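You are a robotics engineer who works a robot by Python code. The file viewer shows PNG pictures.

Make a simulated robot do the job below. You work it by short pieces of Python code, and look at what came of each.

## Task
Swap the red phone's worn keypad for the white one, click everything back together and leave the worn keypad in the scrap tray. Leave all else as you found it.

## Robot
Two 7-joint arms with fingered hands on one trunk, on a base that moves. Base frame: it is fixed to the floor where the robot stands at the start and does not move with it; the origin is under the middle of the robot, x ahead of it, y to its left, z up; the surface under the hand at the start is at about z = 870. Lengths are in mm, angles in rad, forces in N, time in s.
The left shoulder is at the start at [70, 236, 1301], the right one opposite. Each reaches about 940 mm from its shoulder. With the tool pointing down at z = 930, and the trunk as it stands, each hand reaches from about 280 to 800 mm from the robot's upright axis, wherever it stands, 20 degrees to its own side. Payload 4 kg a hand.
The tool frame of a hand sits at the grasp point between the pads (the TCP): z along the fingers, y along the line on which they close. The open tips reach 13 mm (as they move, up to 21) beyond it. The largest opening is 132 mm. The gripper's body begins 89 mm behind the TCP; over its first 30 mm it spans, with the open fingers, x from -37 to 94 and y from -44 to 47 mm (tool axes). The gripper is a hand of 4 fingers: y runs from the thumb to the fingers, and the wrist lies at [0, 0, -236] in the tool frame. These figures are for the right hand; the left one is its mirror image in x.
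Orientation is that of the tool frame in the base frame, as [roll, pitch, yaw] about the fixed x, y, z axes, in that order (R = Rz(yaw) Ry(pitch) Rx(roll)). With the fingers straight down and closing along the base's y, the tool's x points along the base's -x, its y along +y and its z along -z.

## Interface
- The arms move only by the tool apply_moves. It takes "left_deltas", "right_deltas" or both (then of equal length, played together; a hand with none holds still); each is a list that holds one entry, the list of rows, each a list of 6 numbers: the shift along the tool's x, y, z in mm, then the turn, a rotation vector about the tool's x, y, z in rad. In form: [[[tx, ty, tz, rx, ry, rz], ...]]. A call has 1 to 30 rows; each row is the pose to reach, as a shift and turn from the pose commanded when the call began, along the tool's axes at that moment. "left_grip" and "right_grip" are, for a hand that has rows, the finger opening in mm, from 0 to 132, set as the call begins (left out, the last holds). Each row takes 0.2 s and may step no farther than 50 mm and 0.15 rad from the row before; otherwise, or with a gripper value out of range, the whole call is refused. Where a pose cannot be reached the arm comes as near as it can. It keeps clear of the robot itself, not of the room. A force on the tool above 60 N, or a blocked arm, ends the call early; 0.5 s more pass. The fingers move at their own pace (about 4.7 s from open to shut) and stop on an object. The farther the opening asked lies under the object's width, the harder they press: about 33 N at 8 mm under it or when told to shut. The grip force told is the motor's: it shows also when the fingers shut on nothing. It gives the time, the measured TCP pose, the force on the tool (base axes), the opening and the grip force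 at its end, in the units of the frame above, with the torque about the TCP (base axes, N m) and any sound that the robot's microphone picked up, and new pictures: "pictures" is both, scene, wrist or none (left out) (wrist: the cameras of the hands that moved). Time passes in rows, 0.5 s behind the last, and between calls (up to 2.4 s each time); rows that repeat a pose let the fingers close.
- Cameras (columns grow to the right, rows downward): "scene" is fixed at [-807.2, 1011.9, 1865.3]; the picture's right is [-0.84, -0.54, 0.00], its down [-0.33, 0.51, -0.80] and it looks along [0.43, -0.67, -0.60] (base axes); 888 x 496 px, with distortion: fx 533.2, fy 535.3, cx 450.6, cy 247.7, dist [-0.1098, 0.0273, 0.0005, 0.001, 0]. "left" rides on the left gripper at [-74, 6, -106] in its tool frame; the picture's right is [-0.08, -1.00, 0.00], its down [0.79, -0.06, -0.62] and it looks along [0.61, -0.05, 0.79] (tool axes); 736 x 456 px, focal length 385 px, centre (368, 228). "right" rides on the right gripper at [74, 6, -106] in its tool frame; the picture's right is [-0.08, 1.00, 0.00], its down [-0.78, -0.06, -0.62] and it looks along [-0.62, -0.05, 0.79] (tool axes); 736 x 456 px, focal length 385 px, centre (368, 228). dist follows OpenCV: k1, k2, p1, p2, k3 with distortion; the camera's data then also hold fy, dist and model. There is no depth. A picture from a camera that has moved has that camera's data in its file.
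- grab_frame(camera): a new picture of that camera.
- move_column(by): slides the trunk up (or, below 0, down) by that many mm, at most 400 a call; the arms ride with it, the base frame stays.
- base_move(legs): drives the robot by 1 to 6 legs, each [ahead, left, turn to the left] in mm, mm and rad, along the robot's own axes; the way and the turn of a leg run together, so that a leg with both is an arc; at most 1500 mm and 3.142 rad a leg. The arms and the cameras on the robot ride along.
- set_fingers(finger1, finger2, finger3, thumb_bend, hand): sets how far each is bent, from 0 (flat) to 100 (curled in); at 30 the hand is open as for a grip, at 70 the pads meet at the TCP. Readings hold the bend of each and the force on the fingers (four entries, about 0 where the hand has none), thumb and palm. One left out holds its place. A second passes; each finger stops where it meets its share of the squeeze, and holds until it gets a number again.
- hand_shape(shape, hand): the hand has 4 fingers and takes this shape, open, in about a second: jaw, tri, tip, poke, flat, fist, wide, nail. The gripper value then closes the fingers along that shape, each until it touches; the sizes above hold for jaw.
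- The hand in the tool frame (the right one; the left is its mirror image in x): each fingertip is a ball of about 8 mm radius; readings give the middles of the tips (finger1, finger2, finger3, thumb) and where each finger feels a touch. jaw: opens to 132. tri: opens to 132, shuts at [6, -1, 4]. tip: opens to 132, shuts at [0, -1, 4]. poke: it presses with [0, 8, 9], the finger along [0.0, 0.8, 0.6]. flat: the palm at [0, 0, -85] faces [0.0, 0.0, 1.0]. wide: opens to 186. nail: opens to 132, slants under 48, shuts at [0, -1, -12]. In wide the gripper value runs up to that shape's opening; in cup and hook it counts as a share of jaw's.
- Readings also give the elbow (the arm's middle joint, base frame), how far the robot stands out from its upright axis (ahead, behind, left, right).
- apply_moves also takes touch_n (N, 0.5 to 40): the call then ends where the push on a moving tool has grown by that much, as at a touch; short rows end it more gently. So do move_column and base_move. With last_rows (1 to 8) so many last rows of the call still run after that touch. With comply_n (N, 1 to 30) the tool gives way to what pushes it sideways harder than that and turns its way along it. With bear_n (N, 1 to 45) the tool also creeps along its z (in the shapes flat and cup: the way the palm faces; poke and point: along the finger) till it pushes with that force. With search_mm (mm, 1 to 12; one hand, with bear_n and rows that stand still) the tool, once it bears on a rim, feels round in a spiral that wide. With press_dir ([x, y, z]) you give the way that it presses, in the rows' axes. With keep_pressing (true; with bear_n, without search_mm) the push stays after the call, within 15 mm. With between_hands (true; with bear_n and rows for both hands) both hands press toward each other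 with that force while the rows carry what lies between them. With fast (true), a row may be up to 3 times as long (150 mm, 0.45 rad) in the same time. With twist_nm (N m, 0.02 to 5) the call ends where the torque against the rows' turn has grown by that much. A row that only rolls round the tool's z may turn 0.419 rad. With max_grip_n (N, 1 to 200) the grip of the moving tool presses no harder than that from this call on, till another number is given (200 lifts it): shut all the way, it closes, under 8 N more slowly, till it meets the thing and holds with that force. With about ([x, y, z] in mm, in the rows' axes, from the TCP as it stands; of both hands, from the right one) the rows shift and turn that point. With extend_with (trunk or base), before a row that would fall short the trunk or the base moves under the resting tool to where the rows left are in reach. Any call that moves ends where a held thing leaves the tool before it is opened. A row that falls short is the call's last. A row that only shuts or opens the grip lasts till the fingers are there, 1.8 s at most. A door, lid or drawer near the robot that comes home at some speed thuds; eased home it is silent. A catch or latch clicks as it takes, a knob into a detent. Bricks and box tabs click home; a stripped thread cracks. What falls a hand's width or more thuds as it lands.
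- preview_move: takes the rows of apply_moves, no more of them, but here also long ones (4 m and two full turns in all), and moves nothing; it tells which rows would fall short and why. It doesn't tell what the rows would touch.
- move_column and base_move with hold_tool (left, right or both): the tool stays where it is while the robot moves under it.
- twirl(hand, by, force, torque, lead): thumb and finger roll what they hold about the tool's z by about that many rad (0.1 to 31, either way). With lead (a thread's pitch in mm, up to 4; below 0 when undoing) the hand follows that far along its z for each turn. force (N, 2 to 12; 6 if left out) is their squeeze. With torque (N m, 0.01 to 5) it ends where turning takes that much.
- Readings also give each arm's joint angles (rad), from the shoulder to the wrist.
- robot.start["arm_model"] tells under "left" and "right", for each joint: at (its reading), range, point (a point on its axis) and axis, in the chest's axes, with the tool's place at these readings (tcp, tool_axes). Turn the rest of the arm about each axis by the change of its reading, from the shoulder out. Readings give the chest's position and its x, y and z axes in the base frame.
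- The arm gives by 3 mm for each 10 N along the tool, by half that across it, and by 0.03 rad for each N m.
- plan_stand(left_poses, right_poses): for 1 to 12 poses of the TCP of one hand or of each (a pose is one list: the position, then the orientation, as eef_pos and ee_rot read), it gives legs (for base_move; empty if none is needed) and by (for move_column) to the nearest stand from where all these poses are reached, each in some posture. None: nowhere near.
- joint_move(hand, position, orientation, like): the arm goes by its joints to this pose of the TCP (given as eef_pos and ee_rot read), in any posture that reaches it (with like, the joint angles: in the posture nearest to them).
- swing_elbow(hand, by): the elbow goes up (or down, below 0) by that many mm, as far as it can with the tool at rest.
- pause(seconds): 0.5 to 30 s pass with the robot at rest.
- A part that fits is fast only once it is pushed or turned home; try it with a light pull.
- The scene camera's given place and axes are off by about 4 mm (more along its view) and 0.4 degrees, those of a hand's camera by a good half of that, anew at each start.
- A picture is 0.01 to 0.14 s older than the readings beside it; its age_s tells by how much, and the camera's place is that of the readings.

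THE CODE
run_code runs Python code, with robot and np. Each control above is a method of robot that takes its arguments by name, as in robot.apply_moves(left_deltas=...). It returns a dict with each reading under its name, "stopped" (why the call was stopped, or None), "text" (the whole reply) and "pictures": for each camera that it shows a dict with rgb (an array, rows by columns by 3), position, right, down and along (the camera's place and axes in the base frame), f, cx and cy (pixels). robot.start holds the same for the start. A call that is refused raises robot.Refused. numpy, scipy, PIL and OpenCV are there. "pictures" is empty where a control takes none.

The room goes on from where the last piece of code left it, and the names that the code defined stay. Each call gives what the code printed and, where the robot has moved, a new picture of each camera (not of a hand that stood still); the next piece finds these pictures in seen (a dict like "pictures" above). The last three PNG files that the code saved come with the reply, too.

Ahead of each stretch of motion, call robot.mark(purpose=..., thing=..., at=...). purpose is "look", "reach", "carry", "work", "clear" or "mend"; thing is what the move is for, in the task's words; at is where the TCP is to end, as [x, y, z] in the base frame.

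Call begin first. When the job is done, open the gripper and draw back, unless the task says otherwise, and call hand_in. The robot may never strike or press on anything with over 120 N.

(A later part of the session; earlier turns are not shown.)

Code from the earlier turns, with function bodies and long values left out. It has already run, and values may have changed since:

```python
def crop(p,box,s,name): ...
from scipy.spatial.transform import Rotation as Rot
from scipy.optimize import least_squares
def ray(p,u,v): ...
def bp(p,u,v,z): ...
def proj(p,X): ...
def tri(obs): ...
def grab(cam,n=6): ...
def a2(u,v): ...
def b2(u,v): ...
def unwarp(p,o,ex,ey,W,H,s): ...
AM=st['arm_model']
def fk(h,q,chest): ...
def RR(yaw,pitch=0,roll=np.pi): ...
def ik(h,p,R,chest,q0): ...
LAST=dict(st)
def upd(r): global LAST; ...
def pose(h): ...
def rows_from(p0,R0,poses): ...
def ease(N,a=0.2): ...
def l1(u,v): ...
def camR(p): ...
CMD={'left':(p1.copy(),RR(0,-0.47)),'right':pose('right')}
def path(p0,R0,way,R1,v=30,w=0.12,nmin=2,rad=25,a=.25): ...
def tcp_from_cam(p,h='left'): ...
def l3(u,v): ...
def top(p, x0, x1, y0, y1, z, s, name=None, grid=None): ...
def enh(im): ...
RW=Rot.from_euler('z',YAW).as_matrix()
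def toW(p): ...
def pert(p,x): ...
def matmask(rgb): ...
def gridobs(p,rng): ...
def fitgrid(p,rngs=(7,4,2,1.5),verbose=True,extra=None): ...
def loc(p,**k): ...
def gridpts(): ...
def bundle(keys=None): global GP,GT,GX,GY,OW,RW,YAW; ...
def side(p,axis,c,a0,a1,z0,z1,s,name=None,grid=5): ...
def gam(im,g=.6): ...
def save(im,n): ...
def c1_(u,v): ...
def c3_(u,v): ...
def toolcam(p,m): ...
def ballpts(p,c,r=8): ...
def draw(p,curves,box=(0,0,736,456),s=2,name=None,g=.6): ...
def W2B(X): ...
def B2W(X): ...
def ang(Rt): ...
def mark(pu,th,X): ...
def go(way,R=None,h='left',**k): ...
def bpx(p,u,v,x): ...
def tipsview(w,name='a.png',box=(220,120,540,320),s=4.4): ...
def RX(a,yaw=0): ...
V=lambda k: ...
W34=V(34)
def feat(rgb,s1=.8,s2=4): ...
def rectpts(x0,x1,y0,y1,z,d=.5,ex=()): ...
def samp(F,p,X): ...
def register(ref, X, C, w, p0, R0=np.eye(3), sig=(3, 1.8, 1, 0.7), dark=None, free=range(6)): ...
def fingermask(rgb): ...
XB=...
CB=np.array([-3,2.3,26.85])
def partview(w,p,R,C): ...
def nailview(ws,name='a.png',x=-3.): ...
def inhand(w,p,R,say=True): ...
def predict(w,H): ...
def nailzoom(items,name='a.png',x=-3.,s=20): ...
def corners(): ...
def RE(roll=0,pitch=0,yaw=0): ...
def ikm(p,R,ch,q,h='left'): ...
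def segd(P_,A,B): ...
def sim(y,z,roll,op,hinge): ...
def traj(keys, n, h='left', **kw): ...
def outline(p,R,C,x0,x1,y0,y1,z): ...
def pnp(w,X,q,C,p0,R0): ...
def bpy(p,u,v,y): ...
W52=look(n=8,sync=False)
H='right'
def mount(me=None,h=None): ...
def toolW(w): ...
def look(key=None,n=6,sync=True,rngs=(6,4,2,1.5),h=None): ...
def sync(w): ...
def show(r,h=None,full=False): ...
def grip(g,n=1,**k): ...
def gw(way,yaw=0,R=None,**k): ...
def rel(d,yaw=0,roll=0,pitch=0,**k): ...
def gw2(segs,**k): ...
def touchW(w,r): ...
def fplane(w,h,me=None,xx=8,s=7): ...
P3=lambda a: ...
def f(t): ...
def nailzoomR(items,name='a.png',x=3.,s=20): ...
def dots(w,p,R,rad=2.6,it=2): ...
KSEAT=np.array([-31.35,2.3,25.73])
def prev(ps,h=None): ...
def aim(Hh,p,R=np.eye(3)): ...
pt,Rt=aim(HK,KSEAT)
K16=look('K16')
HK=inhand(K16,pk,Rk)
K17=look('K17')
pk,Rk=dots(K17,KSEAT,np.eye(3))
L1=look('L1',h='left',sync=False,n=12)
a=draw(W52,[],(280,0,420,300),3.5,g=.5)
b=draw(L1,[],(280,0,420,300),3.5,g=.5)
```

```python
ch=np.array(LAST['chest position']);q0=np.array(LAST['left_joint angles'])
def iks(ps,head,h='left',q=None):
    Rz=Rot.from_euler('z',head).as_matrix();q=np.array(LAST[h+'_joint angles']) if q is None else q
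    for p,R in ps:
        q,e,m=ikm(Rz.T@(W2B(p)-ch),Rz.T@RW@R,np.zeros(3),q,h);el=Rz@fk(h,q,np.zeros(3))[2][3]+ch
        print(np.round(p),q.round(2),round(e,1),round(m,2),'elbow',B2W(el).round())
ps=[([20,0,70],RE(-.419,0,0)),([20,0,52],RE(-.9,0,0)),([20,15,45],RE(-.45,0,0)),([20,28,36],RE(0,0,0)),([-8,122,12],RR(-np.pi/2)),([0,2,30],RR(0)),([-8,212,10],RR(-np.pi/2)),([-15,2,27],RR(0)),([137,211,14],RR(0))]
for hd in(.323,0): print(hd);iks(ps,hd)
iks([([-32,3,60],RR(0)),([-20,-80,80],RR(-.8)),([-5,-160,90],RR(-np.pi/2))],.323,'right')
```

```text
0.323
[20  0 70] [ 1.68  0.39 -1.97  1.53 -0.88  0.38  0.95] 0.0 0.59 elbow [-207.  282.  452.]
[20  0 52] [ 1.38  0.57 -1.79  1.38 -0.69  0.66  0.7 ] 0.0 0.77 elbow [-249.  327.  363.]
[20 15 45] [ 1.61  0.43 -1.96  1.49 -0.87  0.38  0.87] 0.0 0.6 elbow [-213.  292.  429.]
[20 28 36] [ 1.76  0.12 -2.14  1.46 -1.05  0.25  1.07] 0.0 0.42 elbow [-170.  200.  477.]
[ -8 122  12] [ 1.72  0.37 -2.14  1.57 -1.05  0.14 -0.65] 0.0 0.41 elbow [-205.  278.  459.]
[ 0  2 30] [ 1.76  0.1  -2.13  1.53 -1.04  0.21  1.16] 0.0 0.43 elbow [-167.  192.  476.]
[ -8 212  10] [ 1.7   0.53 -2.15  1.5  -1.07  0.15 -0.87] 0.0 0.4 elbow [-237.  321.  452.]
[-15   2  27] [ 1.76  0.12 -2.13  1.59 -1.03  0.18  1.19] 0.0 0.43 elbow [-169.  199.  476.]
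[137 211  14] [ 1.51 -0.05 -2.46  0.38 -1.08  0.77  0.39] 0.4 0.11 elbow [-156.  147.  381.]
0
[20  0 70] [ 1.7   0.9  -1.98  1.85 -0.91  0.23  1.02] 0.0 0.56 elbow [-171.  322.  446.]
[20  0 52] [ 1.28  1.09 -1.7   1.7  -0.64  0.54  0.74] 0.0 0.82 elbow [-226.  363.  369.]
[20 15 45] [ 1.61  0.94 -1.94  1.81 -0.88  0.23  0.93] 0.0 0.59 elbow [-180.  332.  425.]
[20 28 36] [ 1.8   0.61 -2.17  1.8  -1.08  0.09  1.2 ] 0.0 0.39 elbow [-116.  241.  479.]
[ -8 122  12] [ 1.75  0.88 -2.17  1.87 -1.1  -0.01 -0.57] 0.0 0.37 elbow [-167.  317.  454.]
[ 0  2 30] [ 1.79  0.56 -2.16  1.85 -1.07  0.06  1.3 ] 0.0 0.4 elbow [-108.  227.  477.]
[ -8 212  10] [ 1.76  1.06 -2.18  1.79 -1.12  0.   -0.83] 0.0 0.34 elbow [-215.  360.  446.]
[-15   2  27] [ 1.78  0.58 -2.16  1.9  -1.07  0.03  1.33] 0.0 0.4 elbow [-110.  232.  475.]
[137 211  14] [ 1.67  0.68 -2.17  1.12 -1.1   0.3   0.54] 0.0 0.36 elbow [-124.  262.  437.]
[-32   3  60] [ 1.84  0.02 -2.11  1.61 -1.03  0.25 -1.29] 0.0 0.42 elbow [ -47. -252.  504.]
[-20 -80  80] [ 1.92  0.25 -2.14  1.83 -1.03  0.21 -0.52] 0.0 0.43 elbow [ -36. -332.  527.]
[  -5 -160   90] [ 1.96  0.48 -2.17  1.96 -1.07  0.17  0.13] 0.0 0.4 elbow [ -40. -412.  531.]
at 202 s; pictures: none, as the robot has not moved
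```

```python
c0=np.array([163.3,-.2,0]);Rz=Rot.from_euler('z',.323).as_matrix()
tg=B2W(c0+Rz@(W2B([-5,-185,110])-c0));print(tg,B2W(c0+Rz.T@(CMD['left'][0]-c0)))
mark('clear','white keypad',tg)
p0=B2W(CMD[H][0]);R0=RW.T@CMD[H][1]
r=gw2([(p0+[0,0,16],R0,10),([p0+[0,0,40],tg],-np.pi/2+.323,15)],hold=0)
mark('carry','circuit board',[-10,72,102])
r=upd(robot.base_move(legs=[[0,0,-.323]]));show(r,'left');print(LAST['robot x, y, heading'])
for h in('left','right'): CMD[h]=pose(h)
H='left'
L2=look('L2');R3=look('R3',h='right')
draw(R3,[],(168,256,568,456),3.6,'a.png',g=.6)
```

```text
[-21.218 -26.38  110.   ] [ 23.601  52.119 101.988]
clock=205.0; stopped=None; wrist_force=[-0.6, -0.3, 0.1]; torque=[-0.02, -0.01, -0.02]; grip_width=43.9; grasp_force=0.0; finger forces=[0.0, 0.1, 0.1, 0.0, 0.0, 0.0]; fingertips=[[23.3, 100.5, -10.1], [0.2, 31.2, -11.7], [-22.8, 101.8, -12.2], [0.2, -32.8, -12.1]] eefW [-19.739 -24.903 110.301]
   other hand forces [4.7, 6.8, 5.7, 0.0, 17.4, 0.1]
clock=206.6; stopped=None; wrist_force=[0.2, 0.3, 0.0]; torque=[0.02, 0.01, 0.01]; grip_width=14.0; grasp_force=16.9; finger forces=[4.8, 6.7, 5.6, 0.1, 17.2, 0.0]; fingertips=[[-23.3, 12.6, 7.1], [0.7, 13.2, 4.7], [23.1, 8.8, 5.4], [0.2, -3.1, -0.9]]; touch=[[-23.8, 6.8, 4.6], [-0.1, 7.9, 2.0], [23.4, 3.9, 2.3], [1.5, 3.2, 1.4]] eefW [ 23.893  56.66  102.901]
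[161.8, 0.9, 0.004]
fit n 843 med 0.035 inl 1.0
vision TCP W [ 23.046  55.809 101.773] ang mrad [-420.4   -1.9    3.5] | cam reading [ 23.405  56.14  102.246] | eef [ 23.893  56.66  102.901] [-421.6   -2.     4.6] | cmd [ 23.893  56.66  102.901] [-421.6   -2.     4.6]
fit n 1207 med 0.062 inl 0.99
vision TCP W [  -3.618 -183.312  110.032] ang mrad [    0.9    -3.3 -1570.6] | cam reading [  -2.651 -183.379  112.323] | eef [  -4.443 -182.683  110.301] [   -0.4    -3.  -1568.4] | cmd [  -4.443 -182.683  110.301] [   -0.4    -3.  -1568.4]
at 207 s; pictures: scene, right, left, a.png
```

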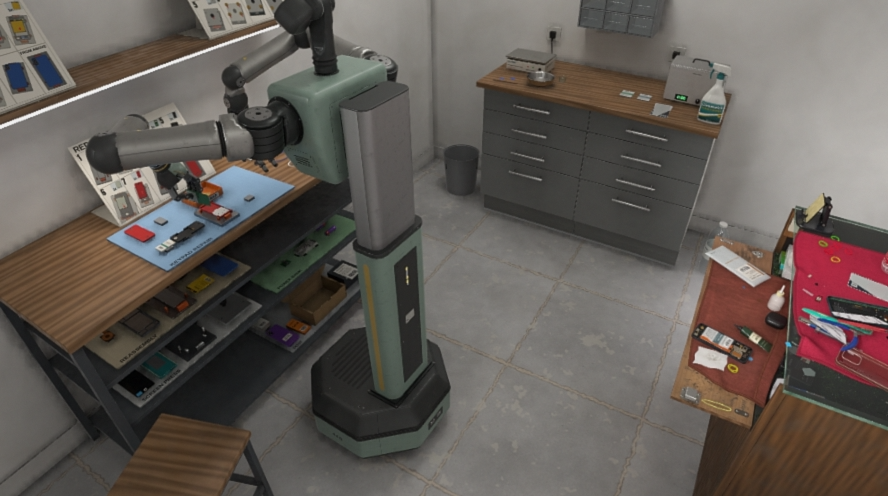

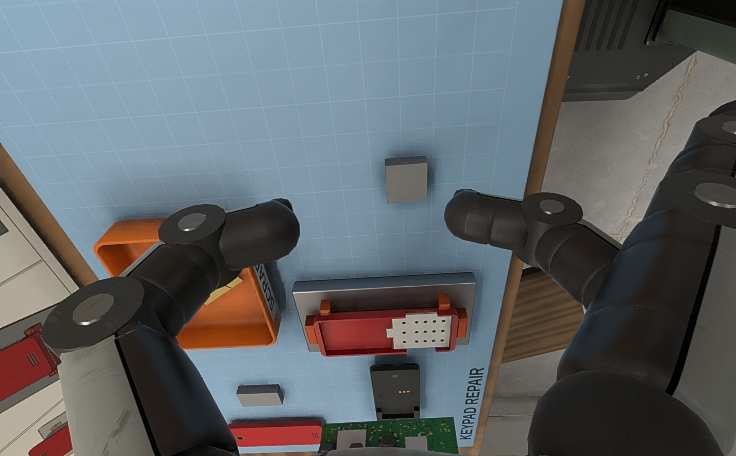

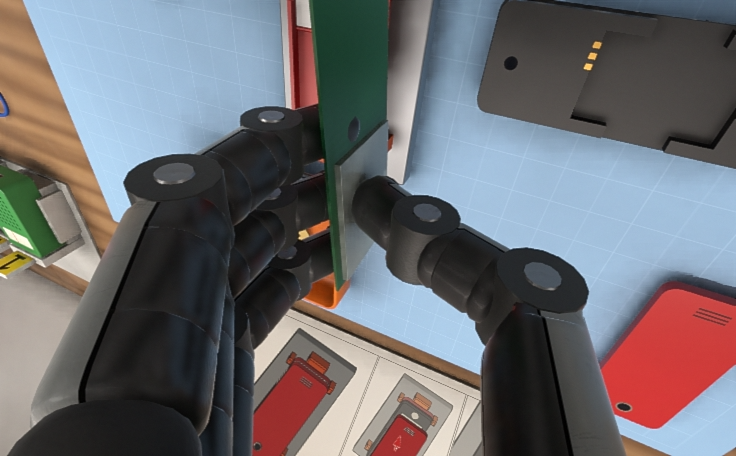

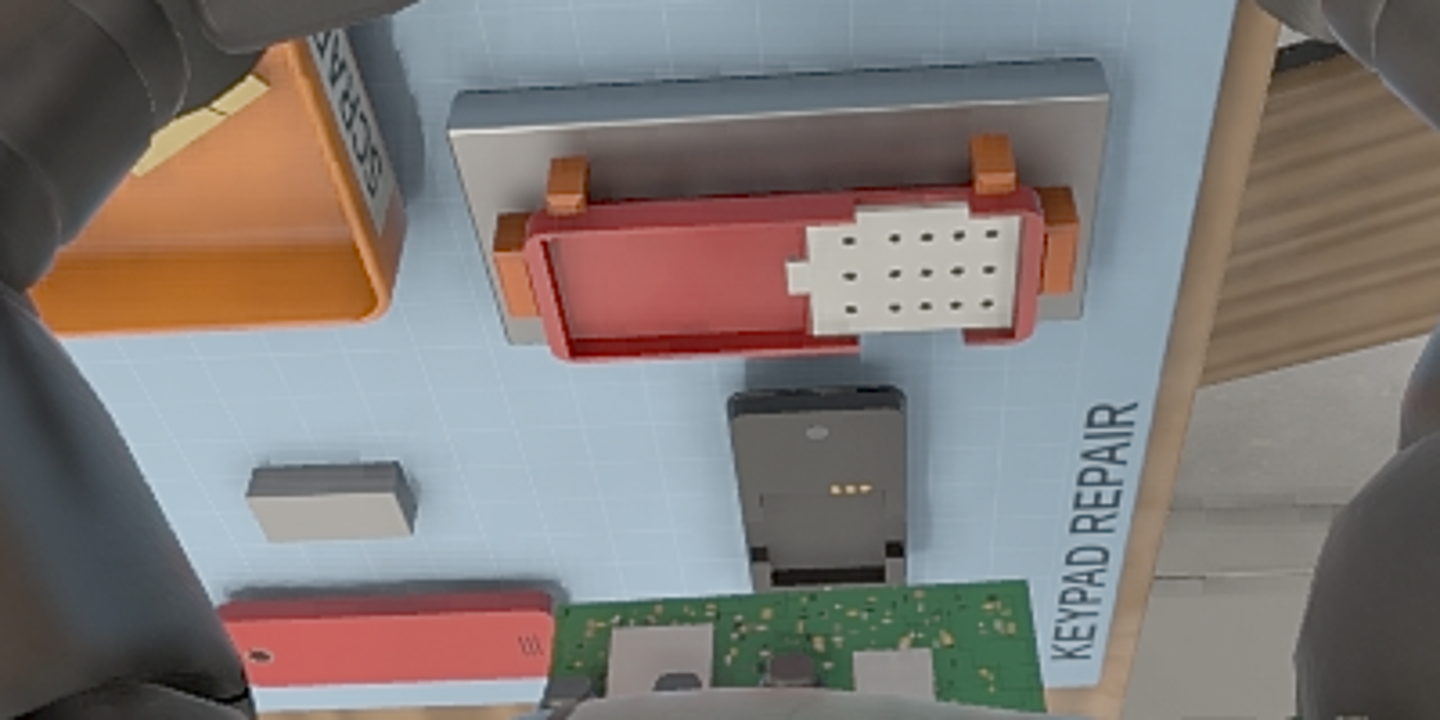

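```python
px=lambda box,s,u,v:np.array([box[0]+(u+.5)/s-.5,box[1]+(v+.5)/s-.5])
bA,bB,bR=(290,0),(290,150),(168,256)
def Lcons(w):
    pts=[(w,[49,23.8,26.4],px(bB,6,284,849))]
    lines=[(w,[-55,23.8,26.85],[49,23.8,26.85],[px(bA,6,113,5),px(bA,6,158,500),px(bB,6,238,440),px(bB,6,272,800)]),
           (w,[-55,-19.2,26],[49,-19.2,26],[px(bA,6,590,10),px(bA,6,584,400),px(bA,6,579,700)])]
    return pts,lines
def fitpl(pts,lines,C,p0,R0):
    def f(x):
        T=lambda X:(np.atleast_2d(np.array(X,float))-C)@(Rot.from_rotvec(x[3:]).as_matrix()@R0).T+p0+x[:3];o=[]
        for w,X,q in pts: o+=list(proj(w,T(X))[0]-q)
        for w,A,B,qs in lines:
            a,b=proj(w,T([A,B]));n=np.array([-(b-a)[1],(b-a)[0]]);n/=np.linalg.norm(n);o+=[(q-a)@n for q in qs]
        return np.array(o)
    s=least_squares(f,np.zeros(6),x_scale=[1,1,1,.02,.02,.02]);R=Rot.from_rotvec(s.x[3:]).as_matrix()@R0
    print('fit',p0+s.x[:3],(Rot.from_matrix(R).as_euler('xyz')*1e3).round(1),s.fun.round(1));return p0+s.x[:3],R
pts,lines=Lcons(L2)
pts+=[(R3,[49,-19.2,26.85],px(bR,3.6,556,604)),(R3,[-55,-19.2,26.85],px(bR,3.6,1027,580))]
lines+=[(R3,[-55,-19.2,26.85],[-55,23.8,26.85],[px(bR,3.6,1045,700)])]
pb,Rb=fitpl(pts,lines,CB,np.array([0,48,95.]),Rot.from_euler('x',1.57).as_matrix())
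HB=inhand(L2,pb,Rb)
def bcorn(p,R): print(np.array([p+R@(np.array(c)-CB) for c in([-55,-19.2,26],[49,-19.2,26],[-55,23.8,26],[49,23.8,26])]).round(2).tolist())
bcorn(pb,Rb);bcorn(*predict(W52,HB))
def bshow(wl,wr,p,R,bl=(220,0,520,320),br=(270,270,490,456)):
    o=[outline(p,R,CB,-55,49,-19.2,23.8,z) for z in(26.85,26)]
    draw(wl,[(wl,x,(255,255,0)) for x in o],bl,3.2,'a.png',g=.5);draw(wr,[(wr,o[0],(255,255,0))],br,5.5,'b.png',g=.6)
bshow(L2,R3,pb,Rb)
print(XB.min(0),XB.max(0),len(XB))
```

```text
fit [ 1.507 47.174 95.553] [1580.5   28.7   92.1] [-0.1  0.1 -0.5 -0.2  0.4 -0.1 -0.1  0.1  0.   0.   0.   0.   0.1  0.2]
   in hand [-21.58    5.293   9.133] [1999.3   -8.2   93.4]
[[-50.96, 43.39, 75.56], [52.56, 52.95, 72.58], [-49.7, 43.09, 118.54], [53.82, 52.65, 115.56]]
[[-54.1, -16.85, 28.35], [49.46, -7.82, 25.36], [-52.83, -17.21, 71.33], [50.73, -8.17, 68.34]]
[-52.   -17.    26.85] [46.5 21.5 28.2] 10734
at 207 s; pictures: a.png, b.png
```

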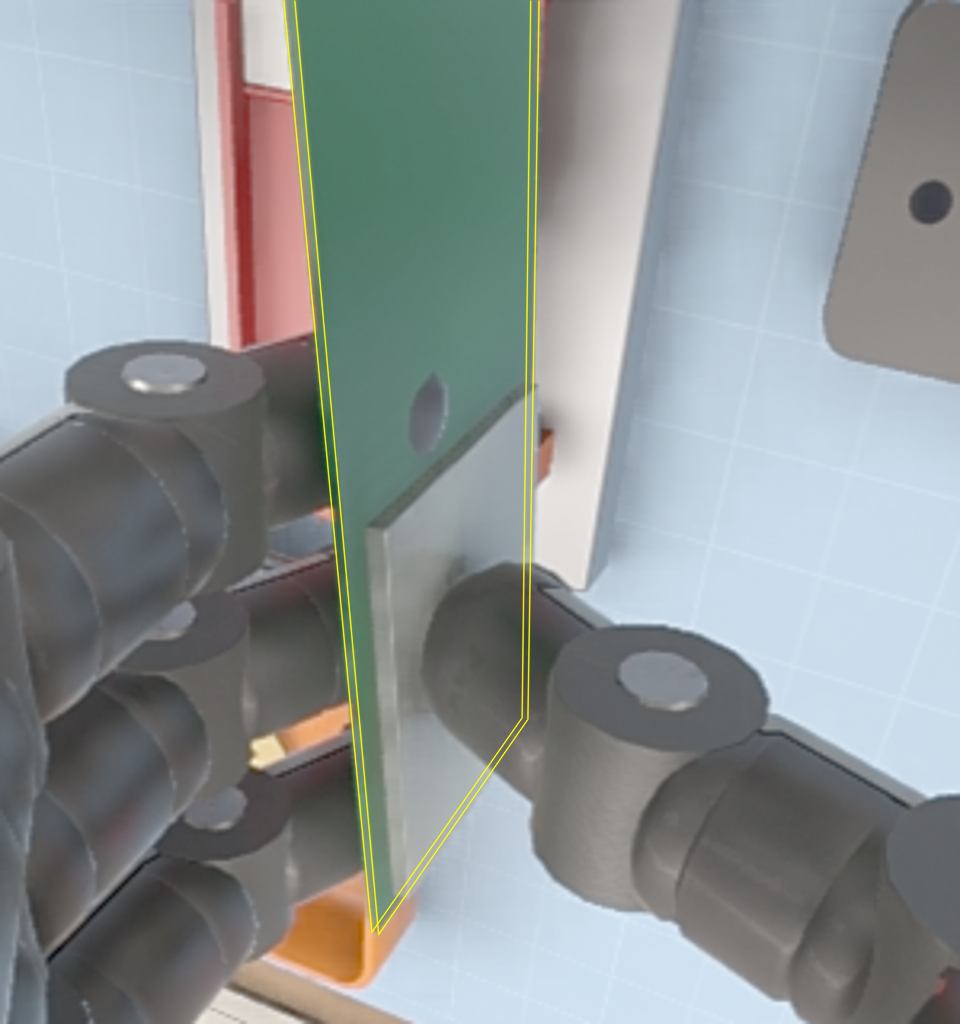

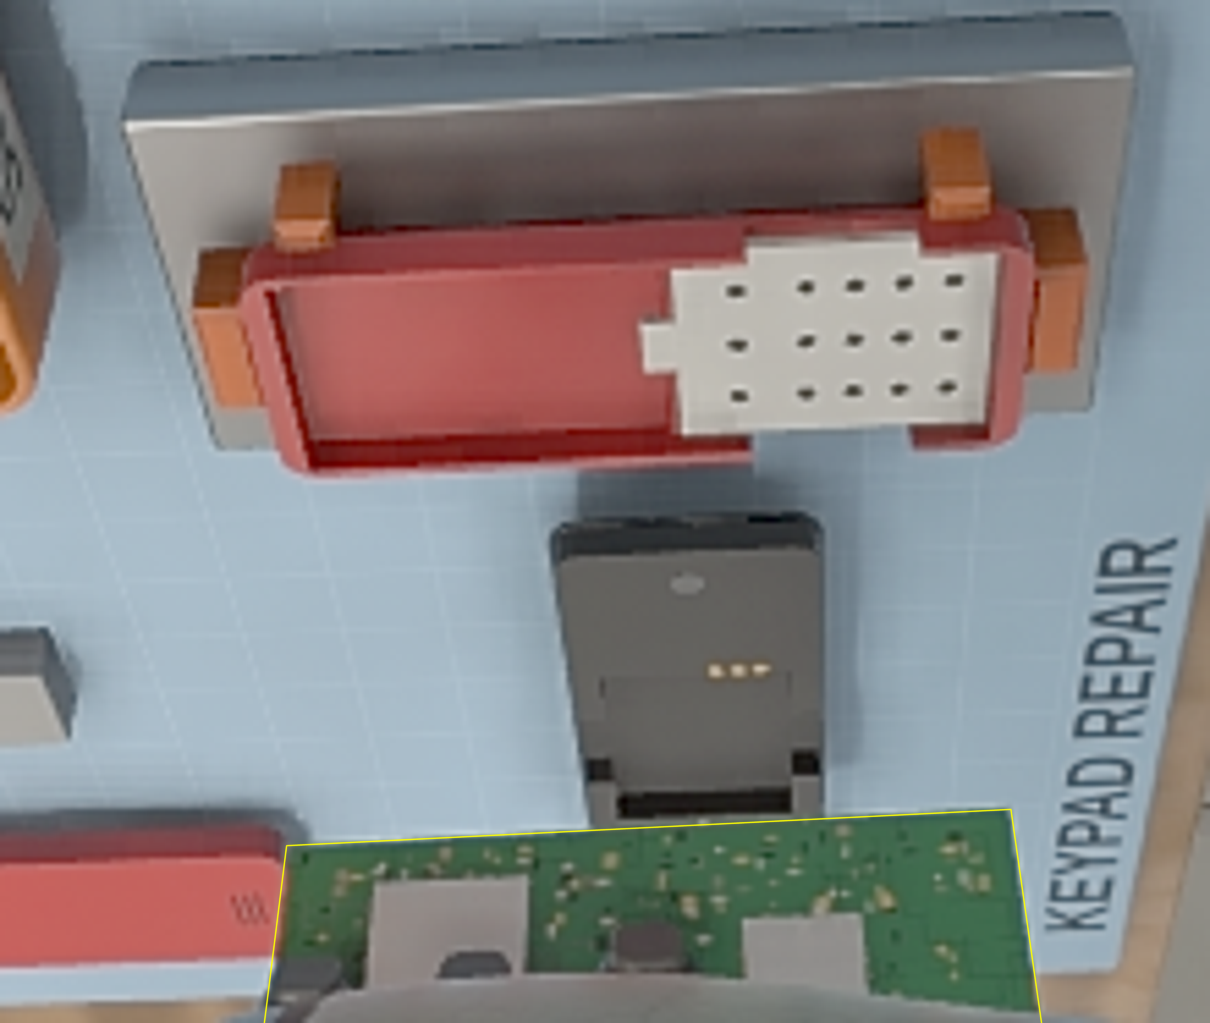

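```python
HG=np.array([-3,-19.2,26.])
def baim(al,hinge,Hh=None,pitch=0,yaw=0):
    R=Rot.from_euler('xyz',[np.radians(al),pitch,yaw]).as_matrix();return aim(Hh or HB,np.array(hinge,float)+R@(CB-HG),R)
tc=toolcam(L2,mount())
J1=bpx(tc,np.array([425,213.]),-10) ;J2=bpx(tc,np.array([541,277.]),-11);F1=bpx(tc,np.array([271,118.]),-32);F2=bpx(tc,np.array([174,176.]),-33)
print(J1,J2,F1,F2)
for al in(65,60,55,50):
    pt,Rt=baim(al,[-3,-18.3,26.2]);print(al,pt,ang(Rt),[ (pt+Rt@np.ravel(j)).round(1) for j in([0.2,-3.1,-.9],J1,J2)])
pt,Rt=baim(58,[-3,-18.3,26.2]);iks([(pt+[0,0,10],Rt),(pt,Rt)],0);prev([(pt+[0,0,10],Rt),(pt,Rt)])
print('thumb in board',HB[1].T@(np.array([0.2,-3.1,-.9])-HB[0])+CB)
```

```text
Traceback (most recent call last):
  File "code110", line 5, in <module>
    J1=bpx(tc,np.array([425,213.]),-10) ;J2=bpx(tc,np.array([541,277.]),-11);F1=bpx(tc,np.array([271,118.]),-32);F2=bpx(tc,np.array([174,176.]),-33)
TypeError: bpx() missing 1 required positional argument: 'x'
at 207 s; pictures: none, as the robot has not moved
```

```python
J1=bpx(tc,425,213.,-10) ;J2=bpx(tc,541,277.,-11);F1=bpx(tc,271,118.,-32);F2=bpx(tc,174,176.,-33)
print(J1,J2,F1,F2)
for al in(65,60,55,50):
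    pt,Rt=baim(al,[-3,-18.3,26.2]);print(al,pt,ang(Rt),[ (pt+Rt@np.ravel(j)).round(1) for j in([0.2,-3.1,-.9],J1,J2)])
pt,Rt=baim(58,[-3,-18.3,26.2]);iks([(pt+[0,0,10],Rt),(pt,Rt)],0);prev([(pt+[0,0,10],Rt),(pt,Rt)])
print('thumb in board',HB[1].T@(np.array([0.2,-3.1,-.9])-HB[0])+CB)
```

```text
[-10.    -14.97  -17.085] [-11.    -39.299 -41.106] [-32.     27.391 -11.139] [-33.     38.831 -42.844]
65 [19.054 -1.057 49.373] [-863.1  -65.7  -66.9] [array([19.5,  1.6, 47.6]), array([10.6, 22.3, 48.5]), array([12.1, 56.3, 45.5])]
60 [19.054  0.897 47.782] [-950.3  -71.3  -60.9] [array([19.5,  3.4, 45.8]), array([10.6, 24.1, 44.8]), array([12.1, 57.7, 38.9])]
55 [19.054  2.705 46.027] [-1037.7   -76.3   -54.5] [array([19.5,  5. , 43.8]), array([10.6, 25.5, 41.1]), array([12.1, 58.5, 32.3])]
50 [19.054  4.353 44.121] [-1125.1   -80.8   -47.6] [array([19.5,  6.5, 41.7]), array([10.6, 26.6, 37.2]), array([12.1, 58.8, 25.5])]
[19.  2. 57.] [ 1.22  1.1  -1.66  1.66 -0.6   0.63  0.62] 0.0 0.85 elbow [-233.  365.  361.]
[19.  2. 47.] [ 1.2   1.09 -1.65  1.64 -0.59  0.63  0.61] 0.0 0.87 elbow [-231.  363.  356.]
every row is in reach
left fingertips at the last pose, as now bent (base frame): [[651.0, 168.0, 930.0], [674.0, 169.0, 933.0], [697.0, 171.0, 932.0], [675.0, 182.0, 923.0]]
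thumb in board [19.549  8.629 17.003]
at 207 s; pictures: scene
```

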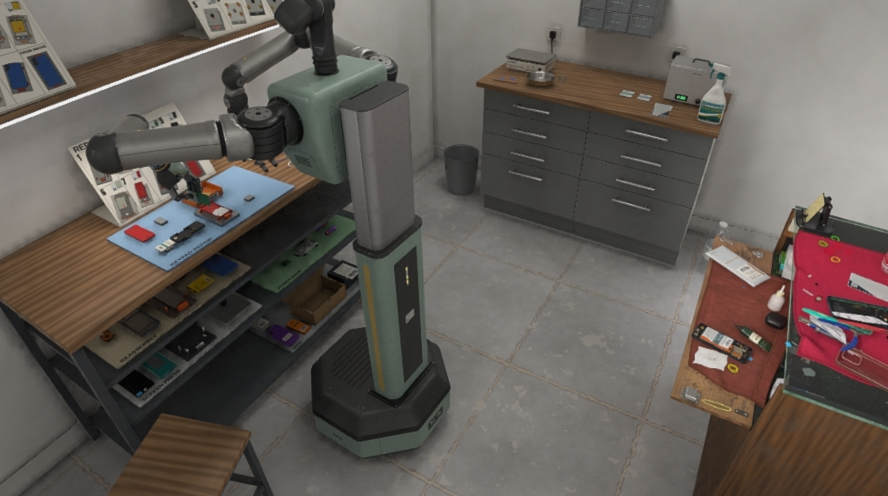

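```python
pt,Rt=baim(58,[-3,-17,33.5])
mark('carry','circuit board',baim(58,[-3,-18.3,26.2])[0])
r=gw2([([pt+[0,8,22],pt+[0,0,8]],Rt,12),(pt,Rt,4)],hold=0)
L3=look('L3');R4=look('R4',h='right')
pb,Rb=predict(L3,HB);bcorn(pb,Rb)
bshow(L3,R4,pb,Rb)
```

```text
clock=209.5; stopped=None; wrist_force=[0.3, 0.9, -0.8]; torque=[0.0, 0.02, 0.0]; grip_width=13.9; grasp_force=17.3; finger forces=[4.8, 6.8, 5.9, 0.1, 17.4, 0.0]; fingertips=[[-23.3, 12.6, 7.1], [0.7, 13.2, 4.7], [23.1, 8.8, 5.4], [0.2, -3.1, -0.9]]; touch=[[-24.5, 7.9, 4.8], [0.0, 7.7, 2.3], [22.9, 4.1, 2.2], [0.9, 2.9, 1.6]] eefW [17.276  0.406 56.201]
fit n 215 med 0.059 inl 0.99
vision TCP W [18.855  0.864 55.315] ang mrad [-985.3  -74.4  -55.8] | cam reading [18.929  1.072 56.943] | eef [17.276  0.406 56.201] [-984.6  -76.   -56.4] | cmd [19.054  2.938 54.399] [-985.3  -73.4  -58.4]
fit n 1094 med 0.06 inl 0.99
vision TCP W [  -3.304 -184.208  109.863] ang mrad [    0.8    -3.  -1570.4] | cam reading [  -3.851 -183.236  110.612] | eef [  -3.74  -182.616  110.501] [   -1.6    -2.  -1568.4] | cmd [  -3.618 -183.312  110.032] [    0.9    -3.3 -1570.6]
[[-55.13, -19.27, 34.34], [48.87, -19.0, 34.45], [-55.22, 3.52, 70.8], [48.78, 3.79, 70.91]]
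at 210 s; pictures: scene, left, a.png, b.png
```

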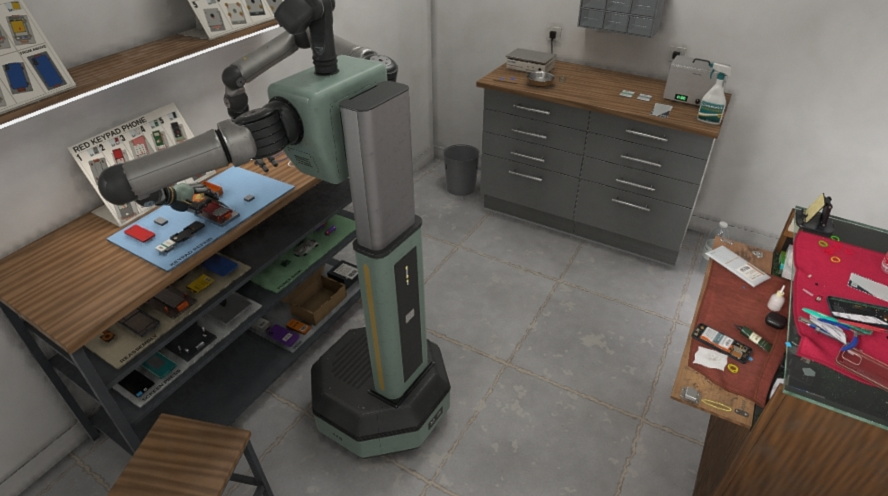

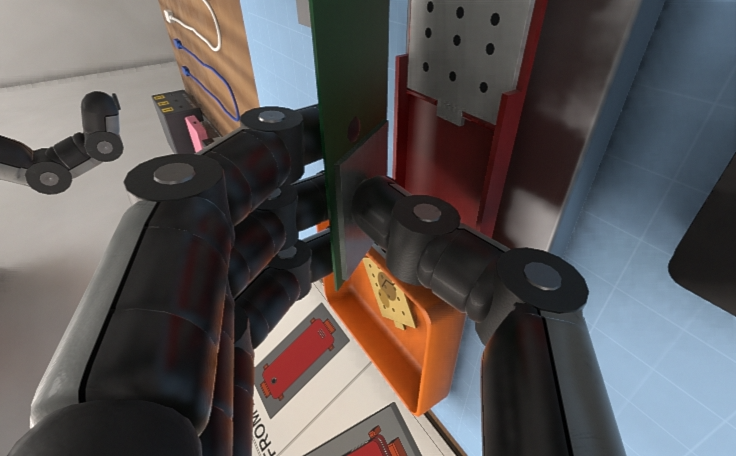

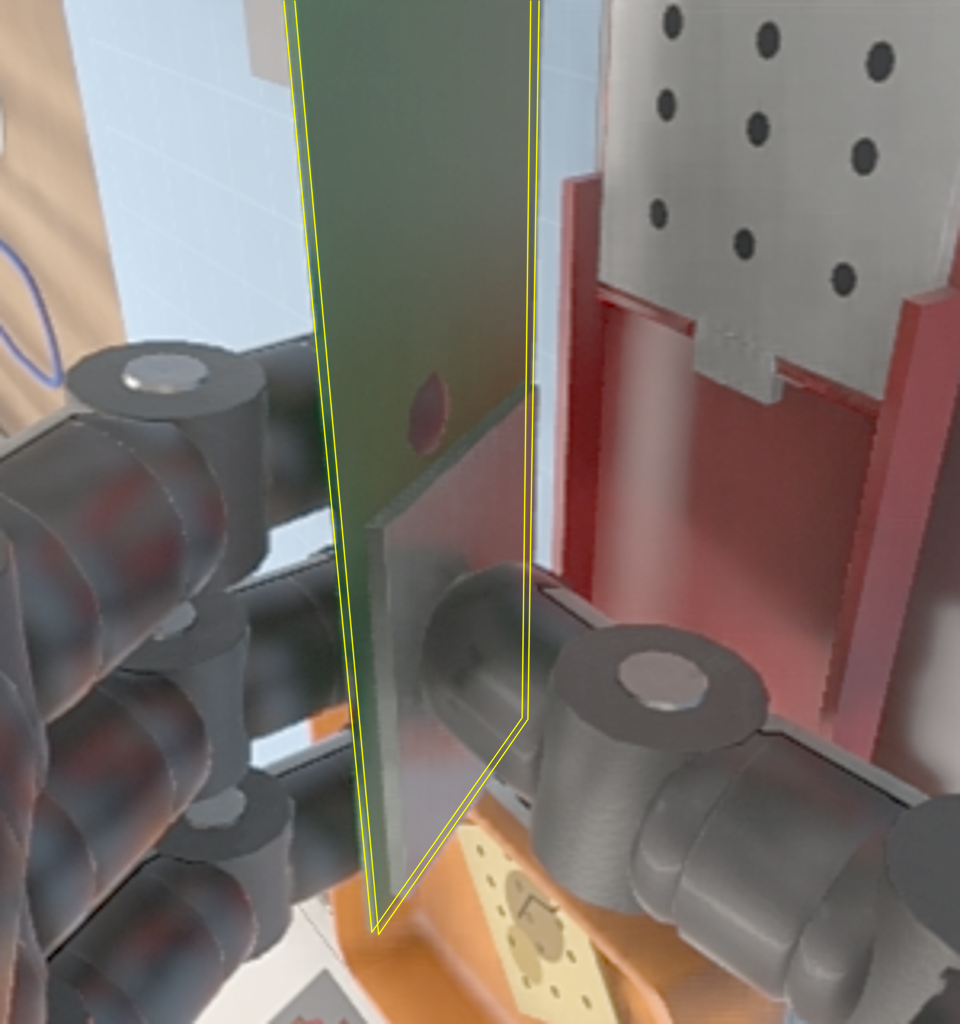

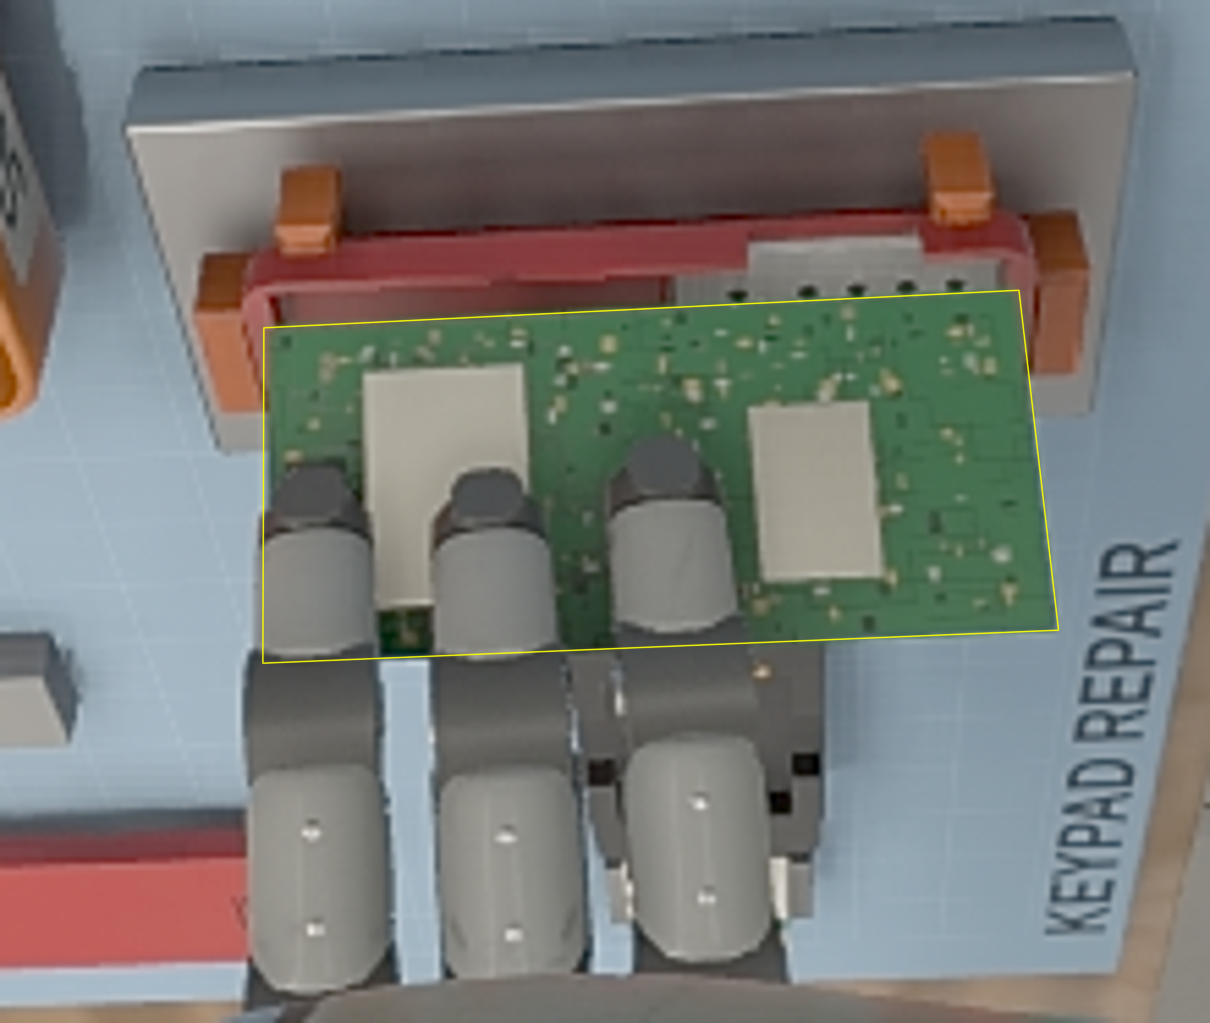

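```python
r=rel([[.05,1.4,-3.5],[.05,1.4,-6.5]],v=1.8,rad=1.5,touch_n=3)
L4=look('L4');R5=look('R5',h='right')
pb,Rb=predict(L4,HB);bcorn(pb,Rb)
bshow(L4,R5,pb,Rb)
```

```text
clock=210.8; stopped=None; wrist_force=[0.2, -0.8, -0.3]; torque=[0.0, -0.01, -0.01]; grip_width=13.9; grasp_force=18.0; finger forces=[4.6, 6.8, 5.7, 0.1, 17.3, 0.0]; fingertips=[[-23.3, 12.6, 7.1], [0.7, 13.2, 4.7], [23.1, 8.8, 5.4], [0.2, -3.1, -0.9]]; touch=[[-23.7, 7.0, 5.1], [0.5, 7.9, 2.0], [23.5, 4.3, 2.1], [0.9, 3.2, 2.3]] eefW [19.004  3.129 49.401]
   cmd [674.241 181.432 926.413]
fit n 235 med 0.067 inl 0.98
vision TCP W [20.266  2.008 48.859] ang mrad [-985.8  -74.4  -56.2] | cam reading [19.705  1.89  49.812] | eef [19.004  3.129 49.401] [-986.6  -76.   -56.4] | cmd [18.905  2.264 48.815] [-985.3  -74.4  -55.8]
fit n 1109 med 0.057 inl 0.99
vision TCP W [  -3.292 -184.235  109.848] ang mrad [    0.8    -2.9 -1570.4] | cam reading [  -3.851 -183.236  110.612] | eef [  -3.74  -182.616  110.501] [   -1.6    -2.  -1568.4] | cmd [  -3.304 -184.208  109.863] [    0.8    -3.  -1570.4]
[[-53.72, -18.1, 27.89], [50.28, -17.88, 28.0], [-53.81, 4.71, 64.35], [50.19, 4.93, 64.46]]
at 211 s; pictures: scene, left, a.png, b.png
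```

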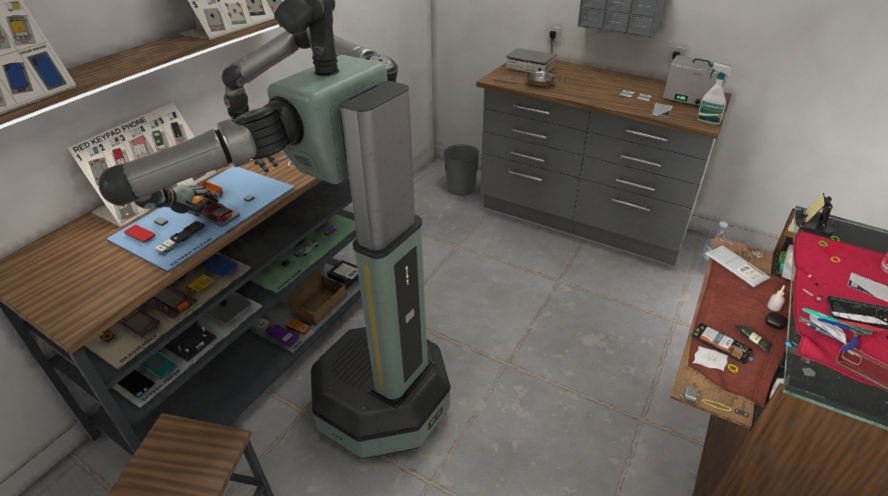

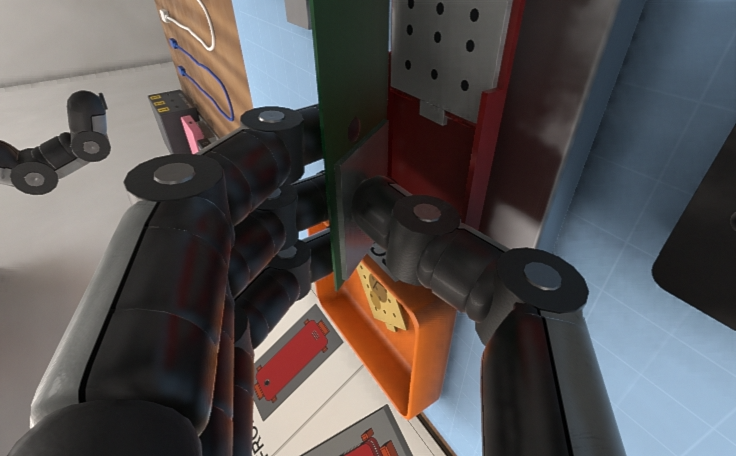

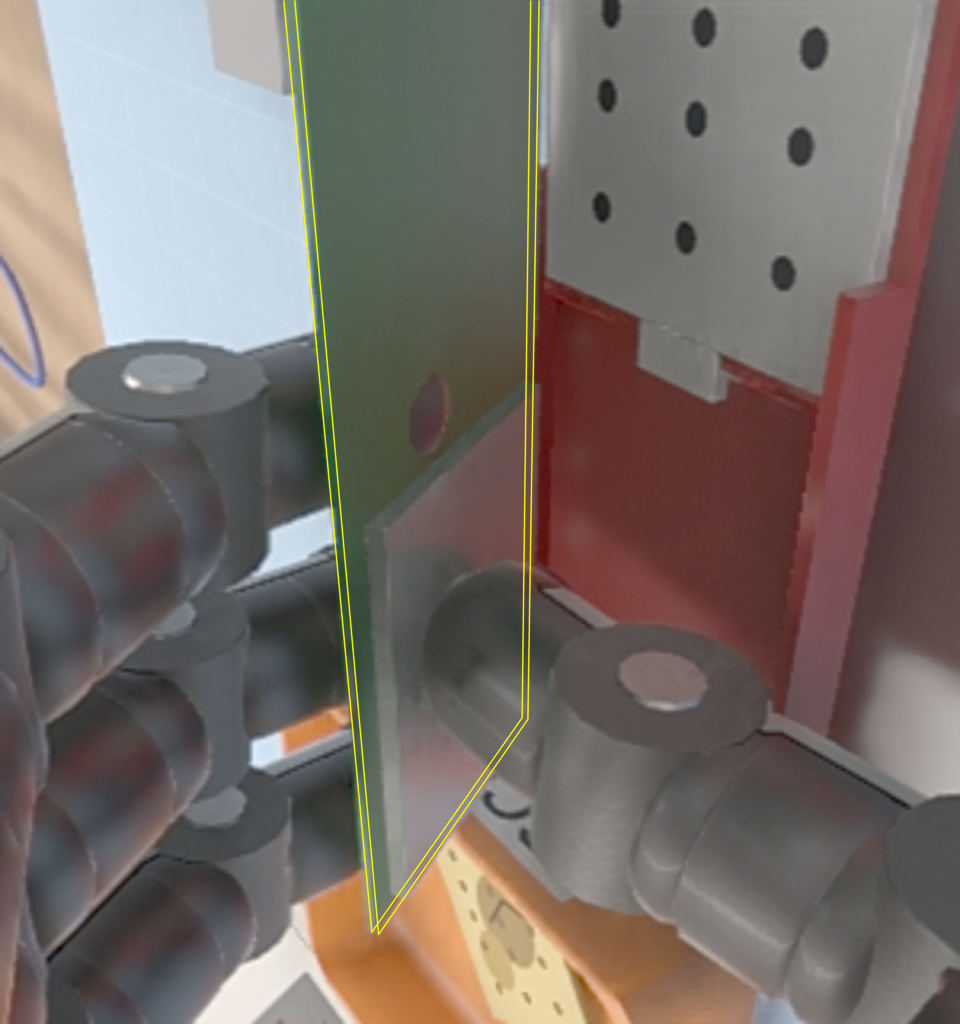

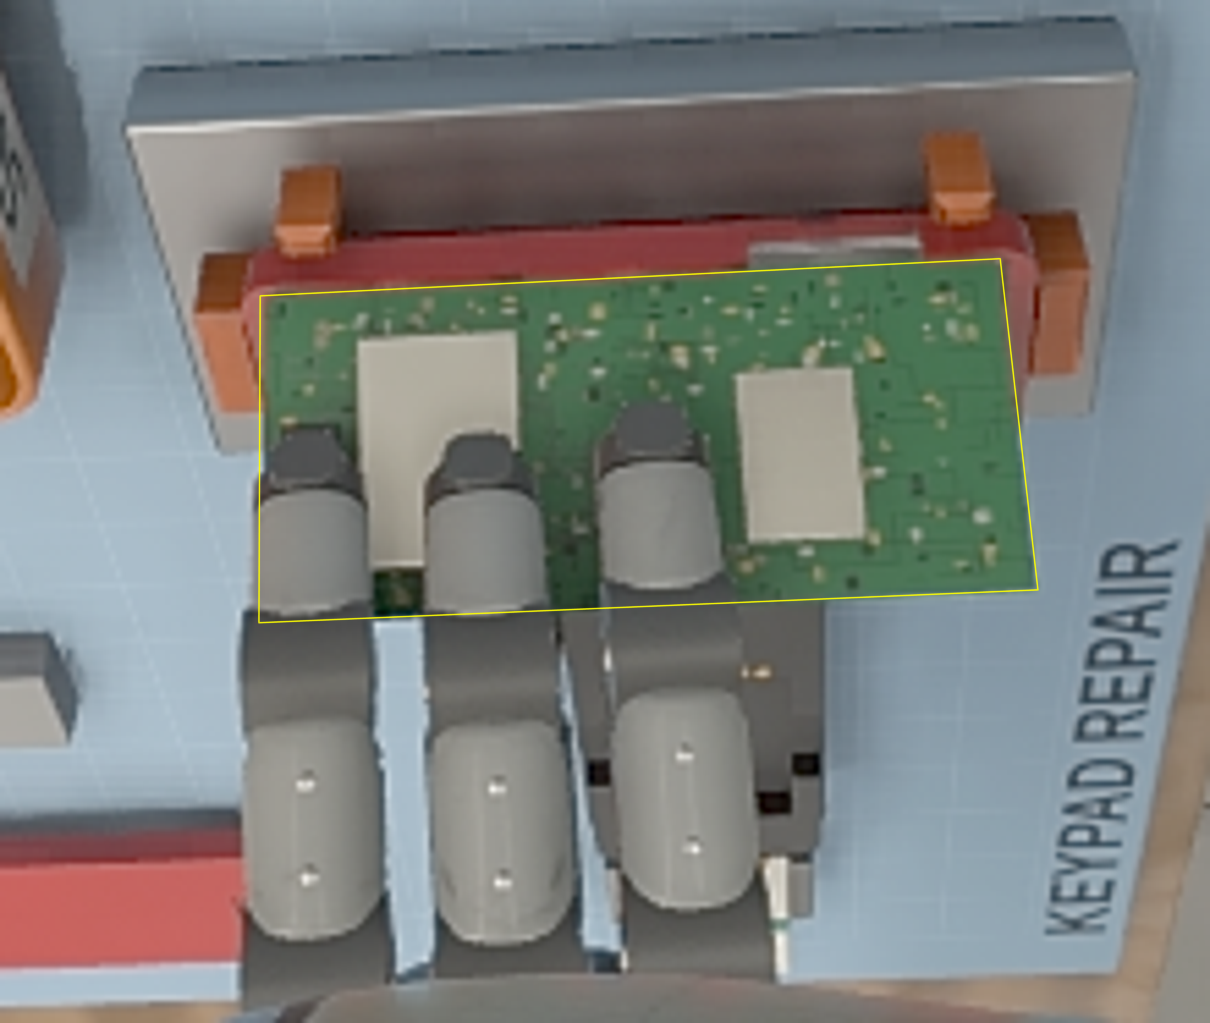

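```python
XBr=XB[~((XB[:,0]>-15)&(XB[:,1]>-3))][::2]
def breg(wr,p,R,X=None,free=range(6)):
    return register(W34,XBr if X is None else X,CB,wr,p,R,sig=(2,1.2,.8),free=free)
def regR(ref,pr,Rr,w,p,R,X,C,free=range(6)):
    return register(partview(ref,pr,Rr,C),X,C,w,p,R,sig=(2,1.2,.7),free=free)
P4=predict(L3,HB)
p_,R_=regR(R4,*P4,R5,pb,Rb,XBr,CB);bcorn(p_,R_)
r=rel([-1.1,0,0],nmin=2)
L5=look('L5');R6=look('R6',h='right')
pb,Rb=predict(L5,HB);bcorn(pb,Rb)
p_,R_=regR(R4,*P4,R6,pb,Rb,XBr,CB);bcorn(p_,R_)
bshow(L5,R6,pb,Rb)
```

```text
reg [-1.766 -7.288 46.612] [1015.2   -3.7   -1. ] res 0.16 1.0
[[-53.71, -17.85, 27.71], [50.29, -17.96, 28.09], [-53.82, 4.83, 64.24], [50.18, 4.72, 64.62]]
clock=211.5; stopped=None; wrist_force=[-0.6, 0.3, -0.5]; torque=[0.01, -0.01, 0.01]; grip_width=13.9; grasp_force=17.5; finger forces=[4.7, 6.8, 5.6, 0.1, 17.3, 0.0]; fingertips=[[-23.3, 12.6, 7.1], [0.7, 13.2, 4.7], [23.1, 8.8, 5.4], [0.2, -3.1, -0.9]]; touch=[[-23.8, 6.4, 6.0], [0.1, 8.0, 2.1], [22.8, 3.1, 1.9], [1.7, 3.2, 1.4]] eefW [19.008  3.229 49.301]
   cmd [674.514 181.188 926.458]
fit n 227 med 0.062 inl 0.99
vision TCP W [19.089  2.41  48.135] ang mrad [-985.4  -74.4  -55.6] | cam reading [19.604  2.674 48.779] | eef [19.008  3.229 49.301] [-985.6  -74.   -56.4] | cmd [19.166  2.008 48.859] [-985.8  -74.4  -56.2]
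fit n 1094 med 0.062 inl 0.99
vision TCP W [  -3.336 -184.142  109.879] ang mrad [    0.8    -3.  -1570.4] | cam reading [  -3.943 -183.14   110.606] | eef [  -3.735 -182.516  110.501] [   -1.6    -2.  -1568.4] | cmd [  -3.292 -184.235  109.848] [    0.8    -2.9 -1570.4]
[[-54.89, -17.74, 27.16], [49.11, -17.45, 27.27], [-54.99, 5.05, 63.63], [49.01, 5.35, 63.73]]
reg [-2.925 -6.809 45.825] [1027.9   -1.8    2.1] res 0.2 1.0
[[-54.87, -17.3, 26.88], [49.13, -17.08, 27.07], [-54.98, 4.91, 63.7], [49.02, 5.14, 63.89]]
at 212 s; pictures: scene, a.png, b.png
```

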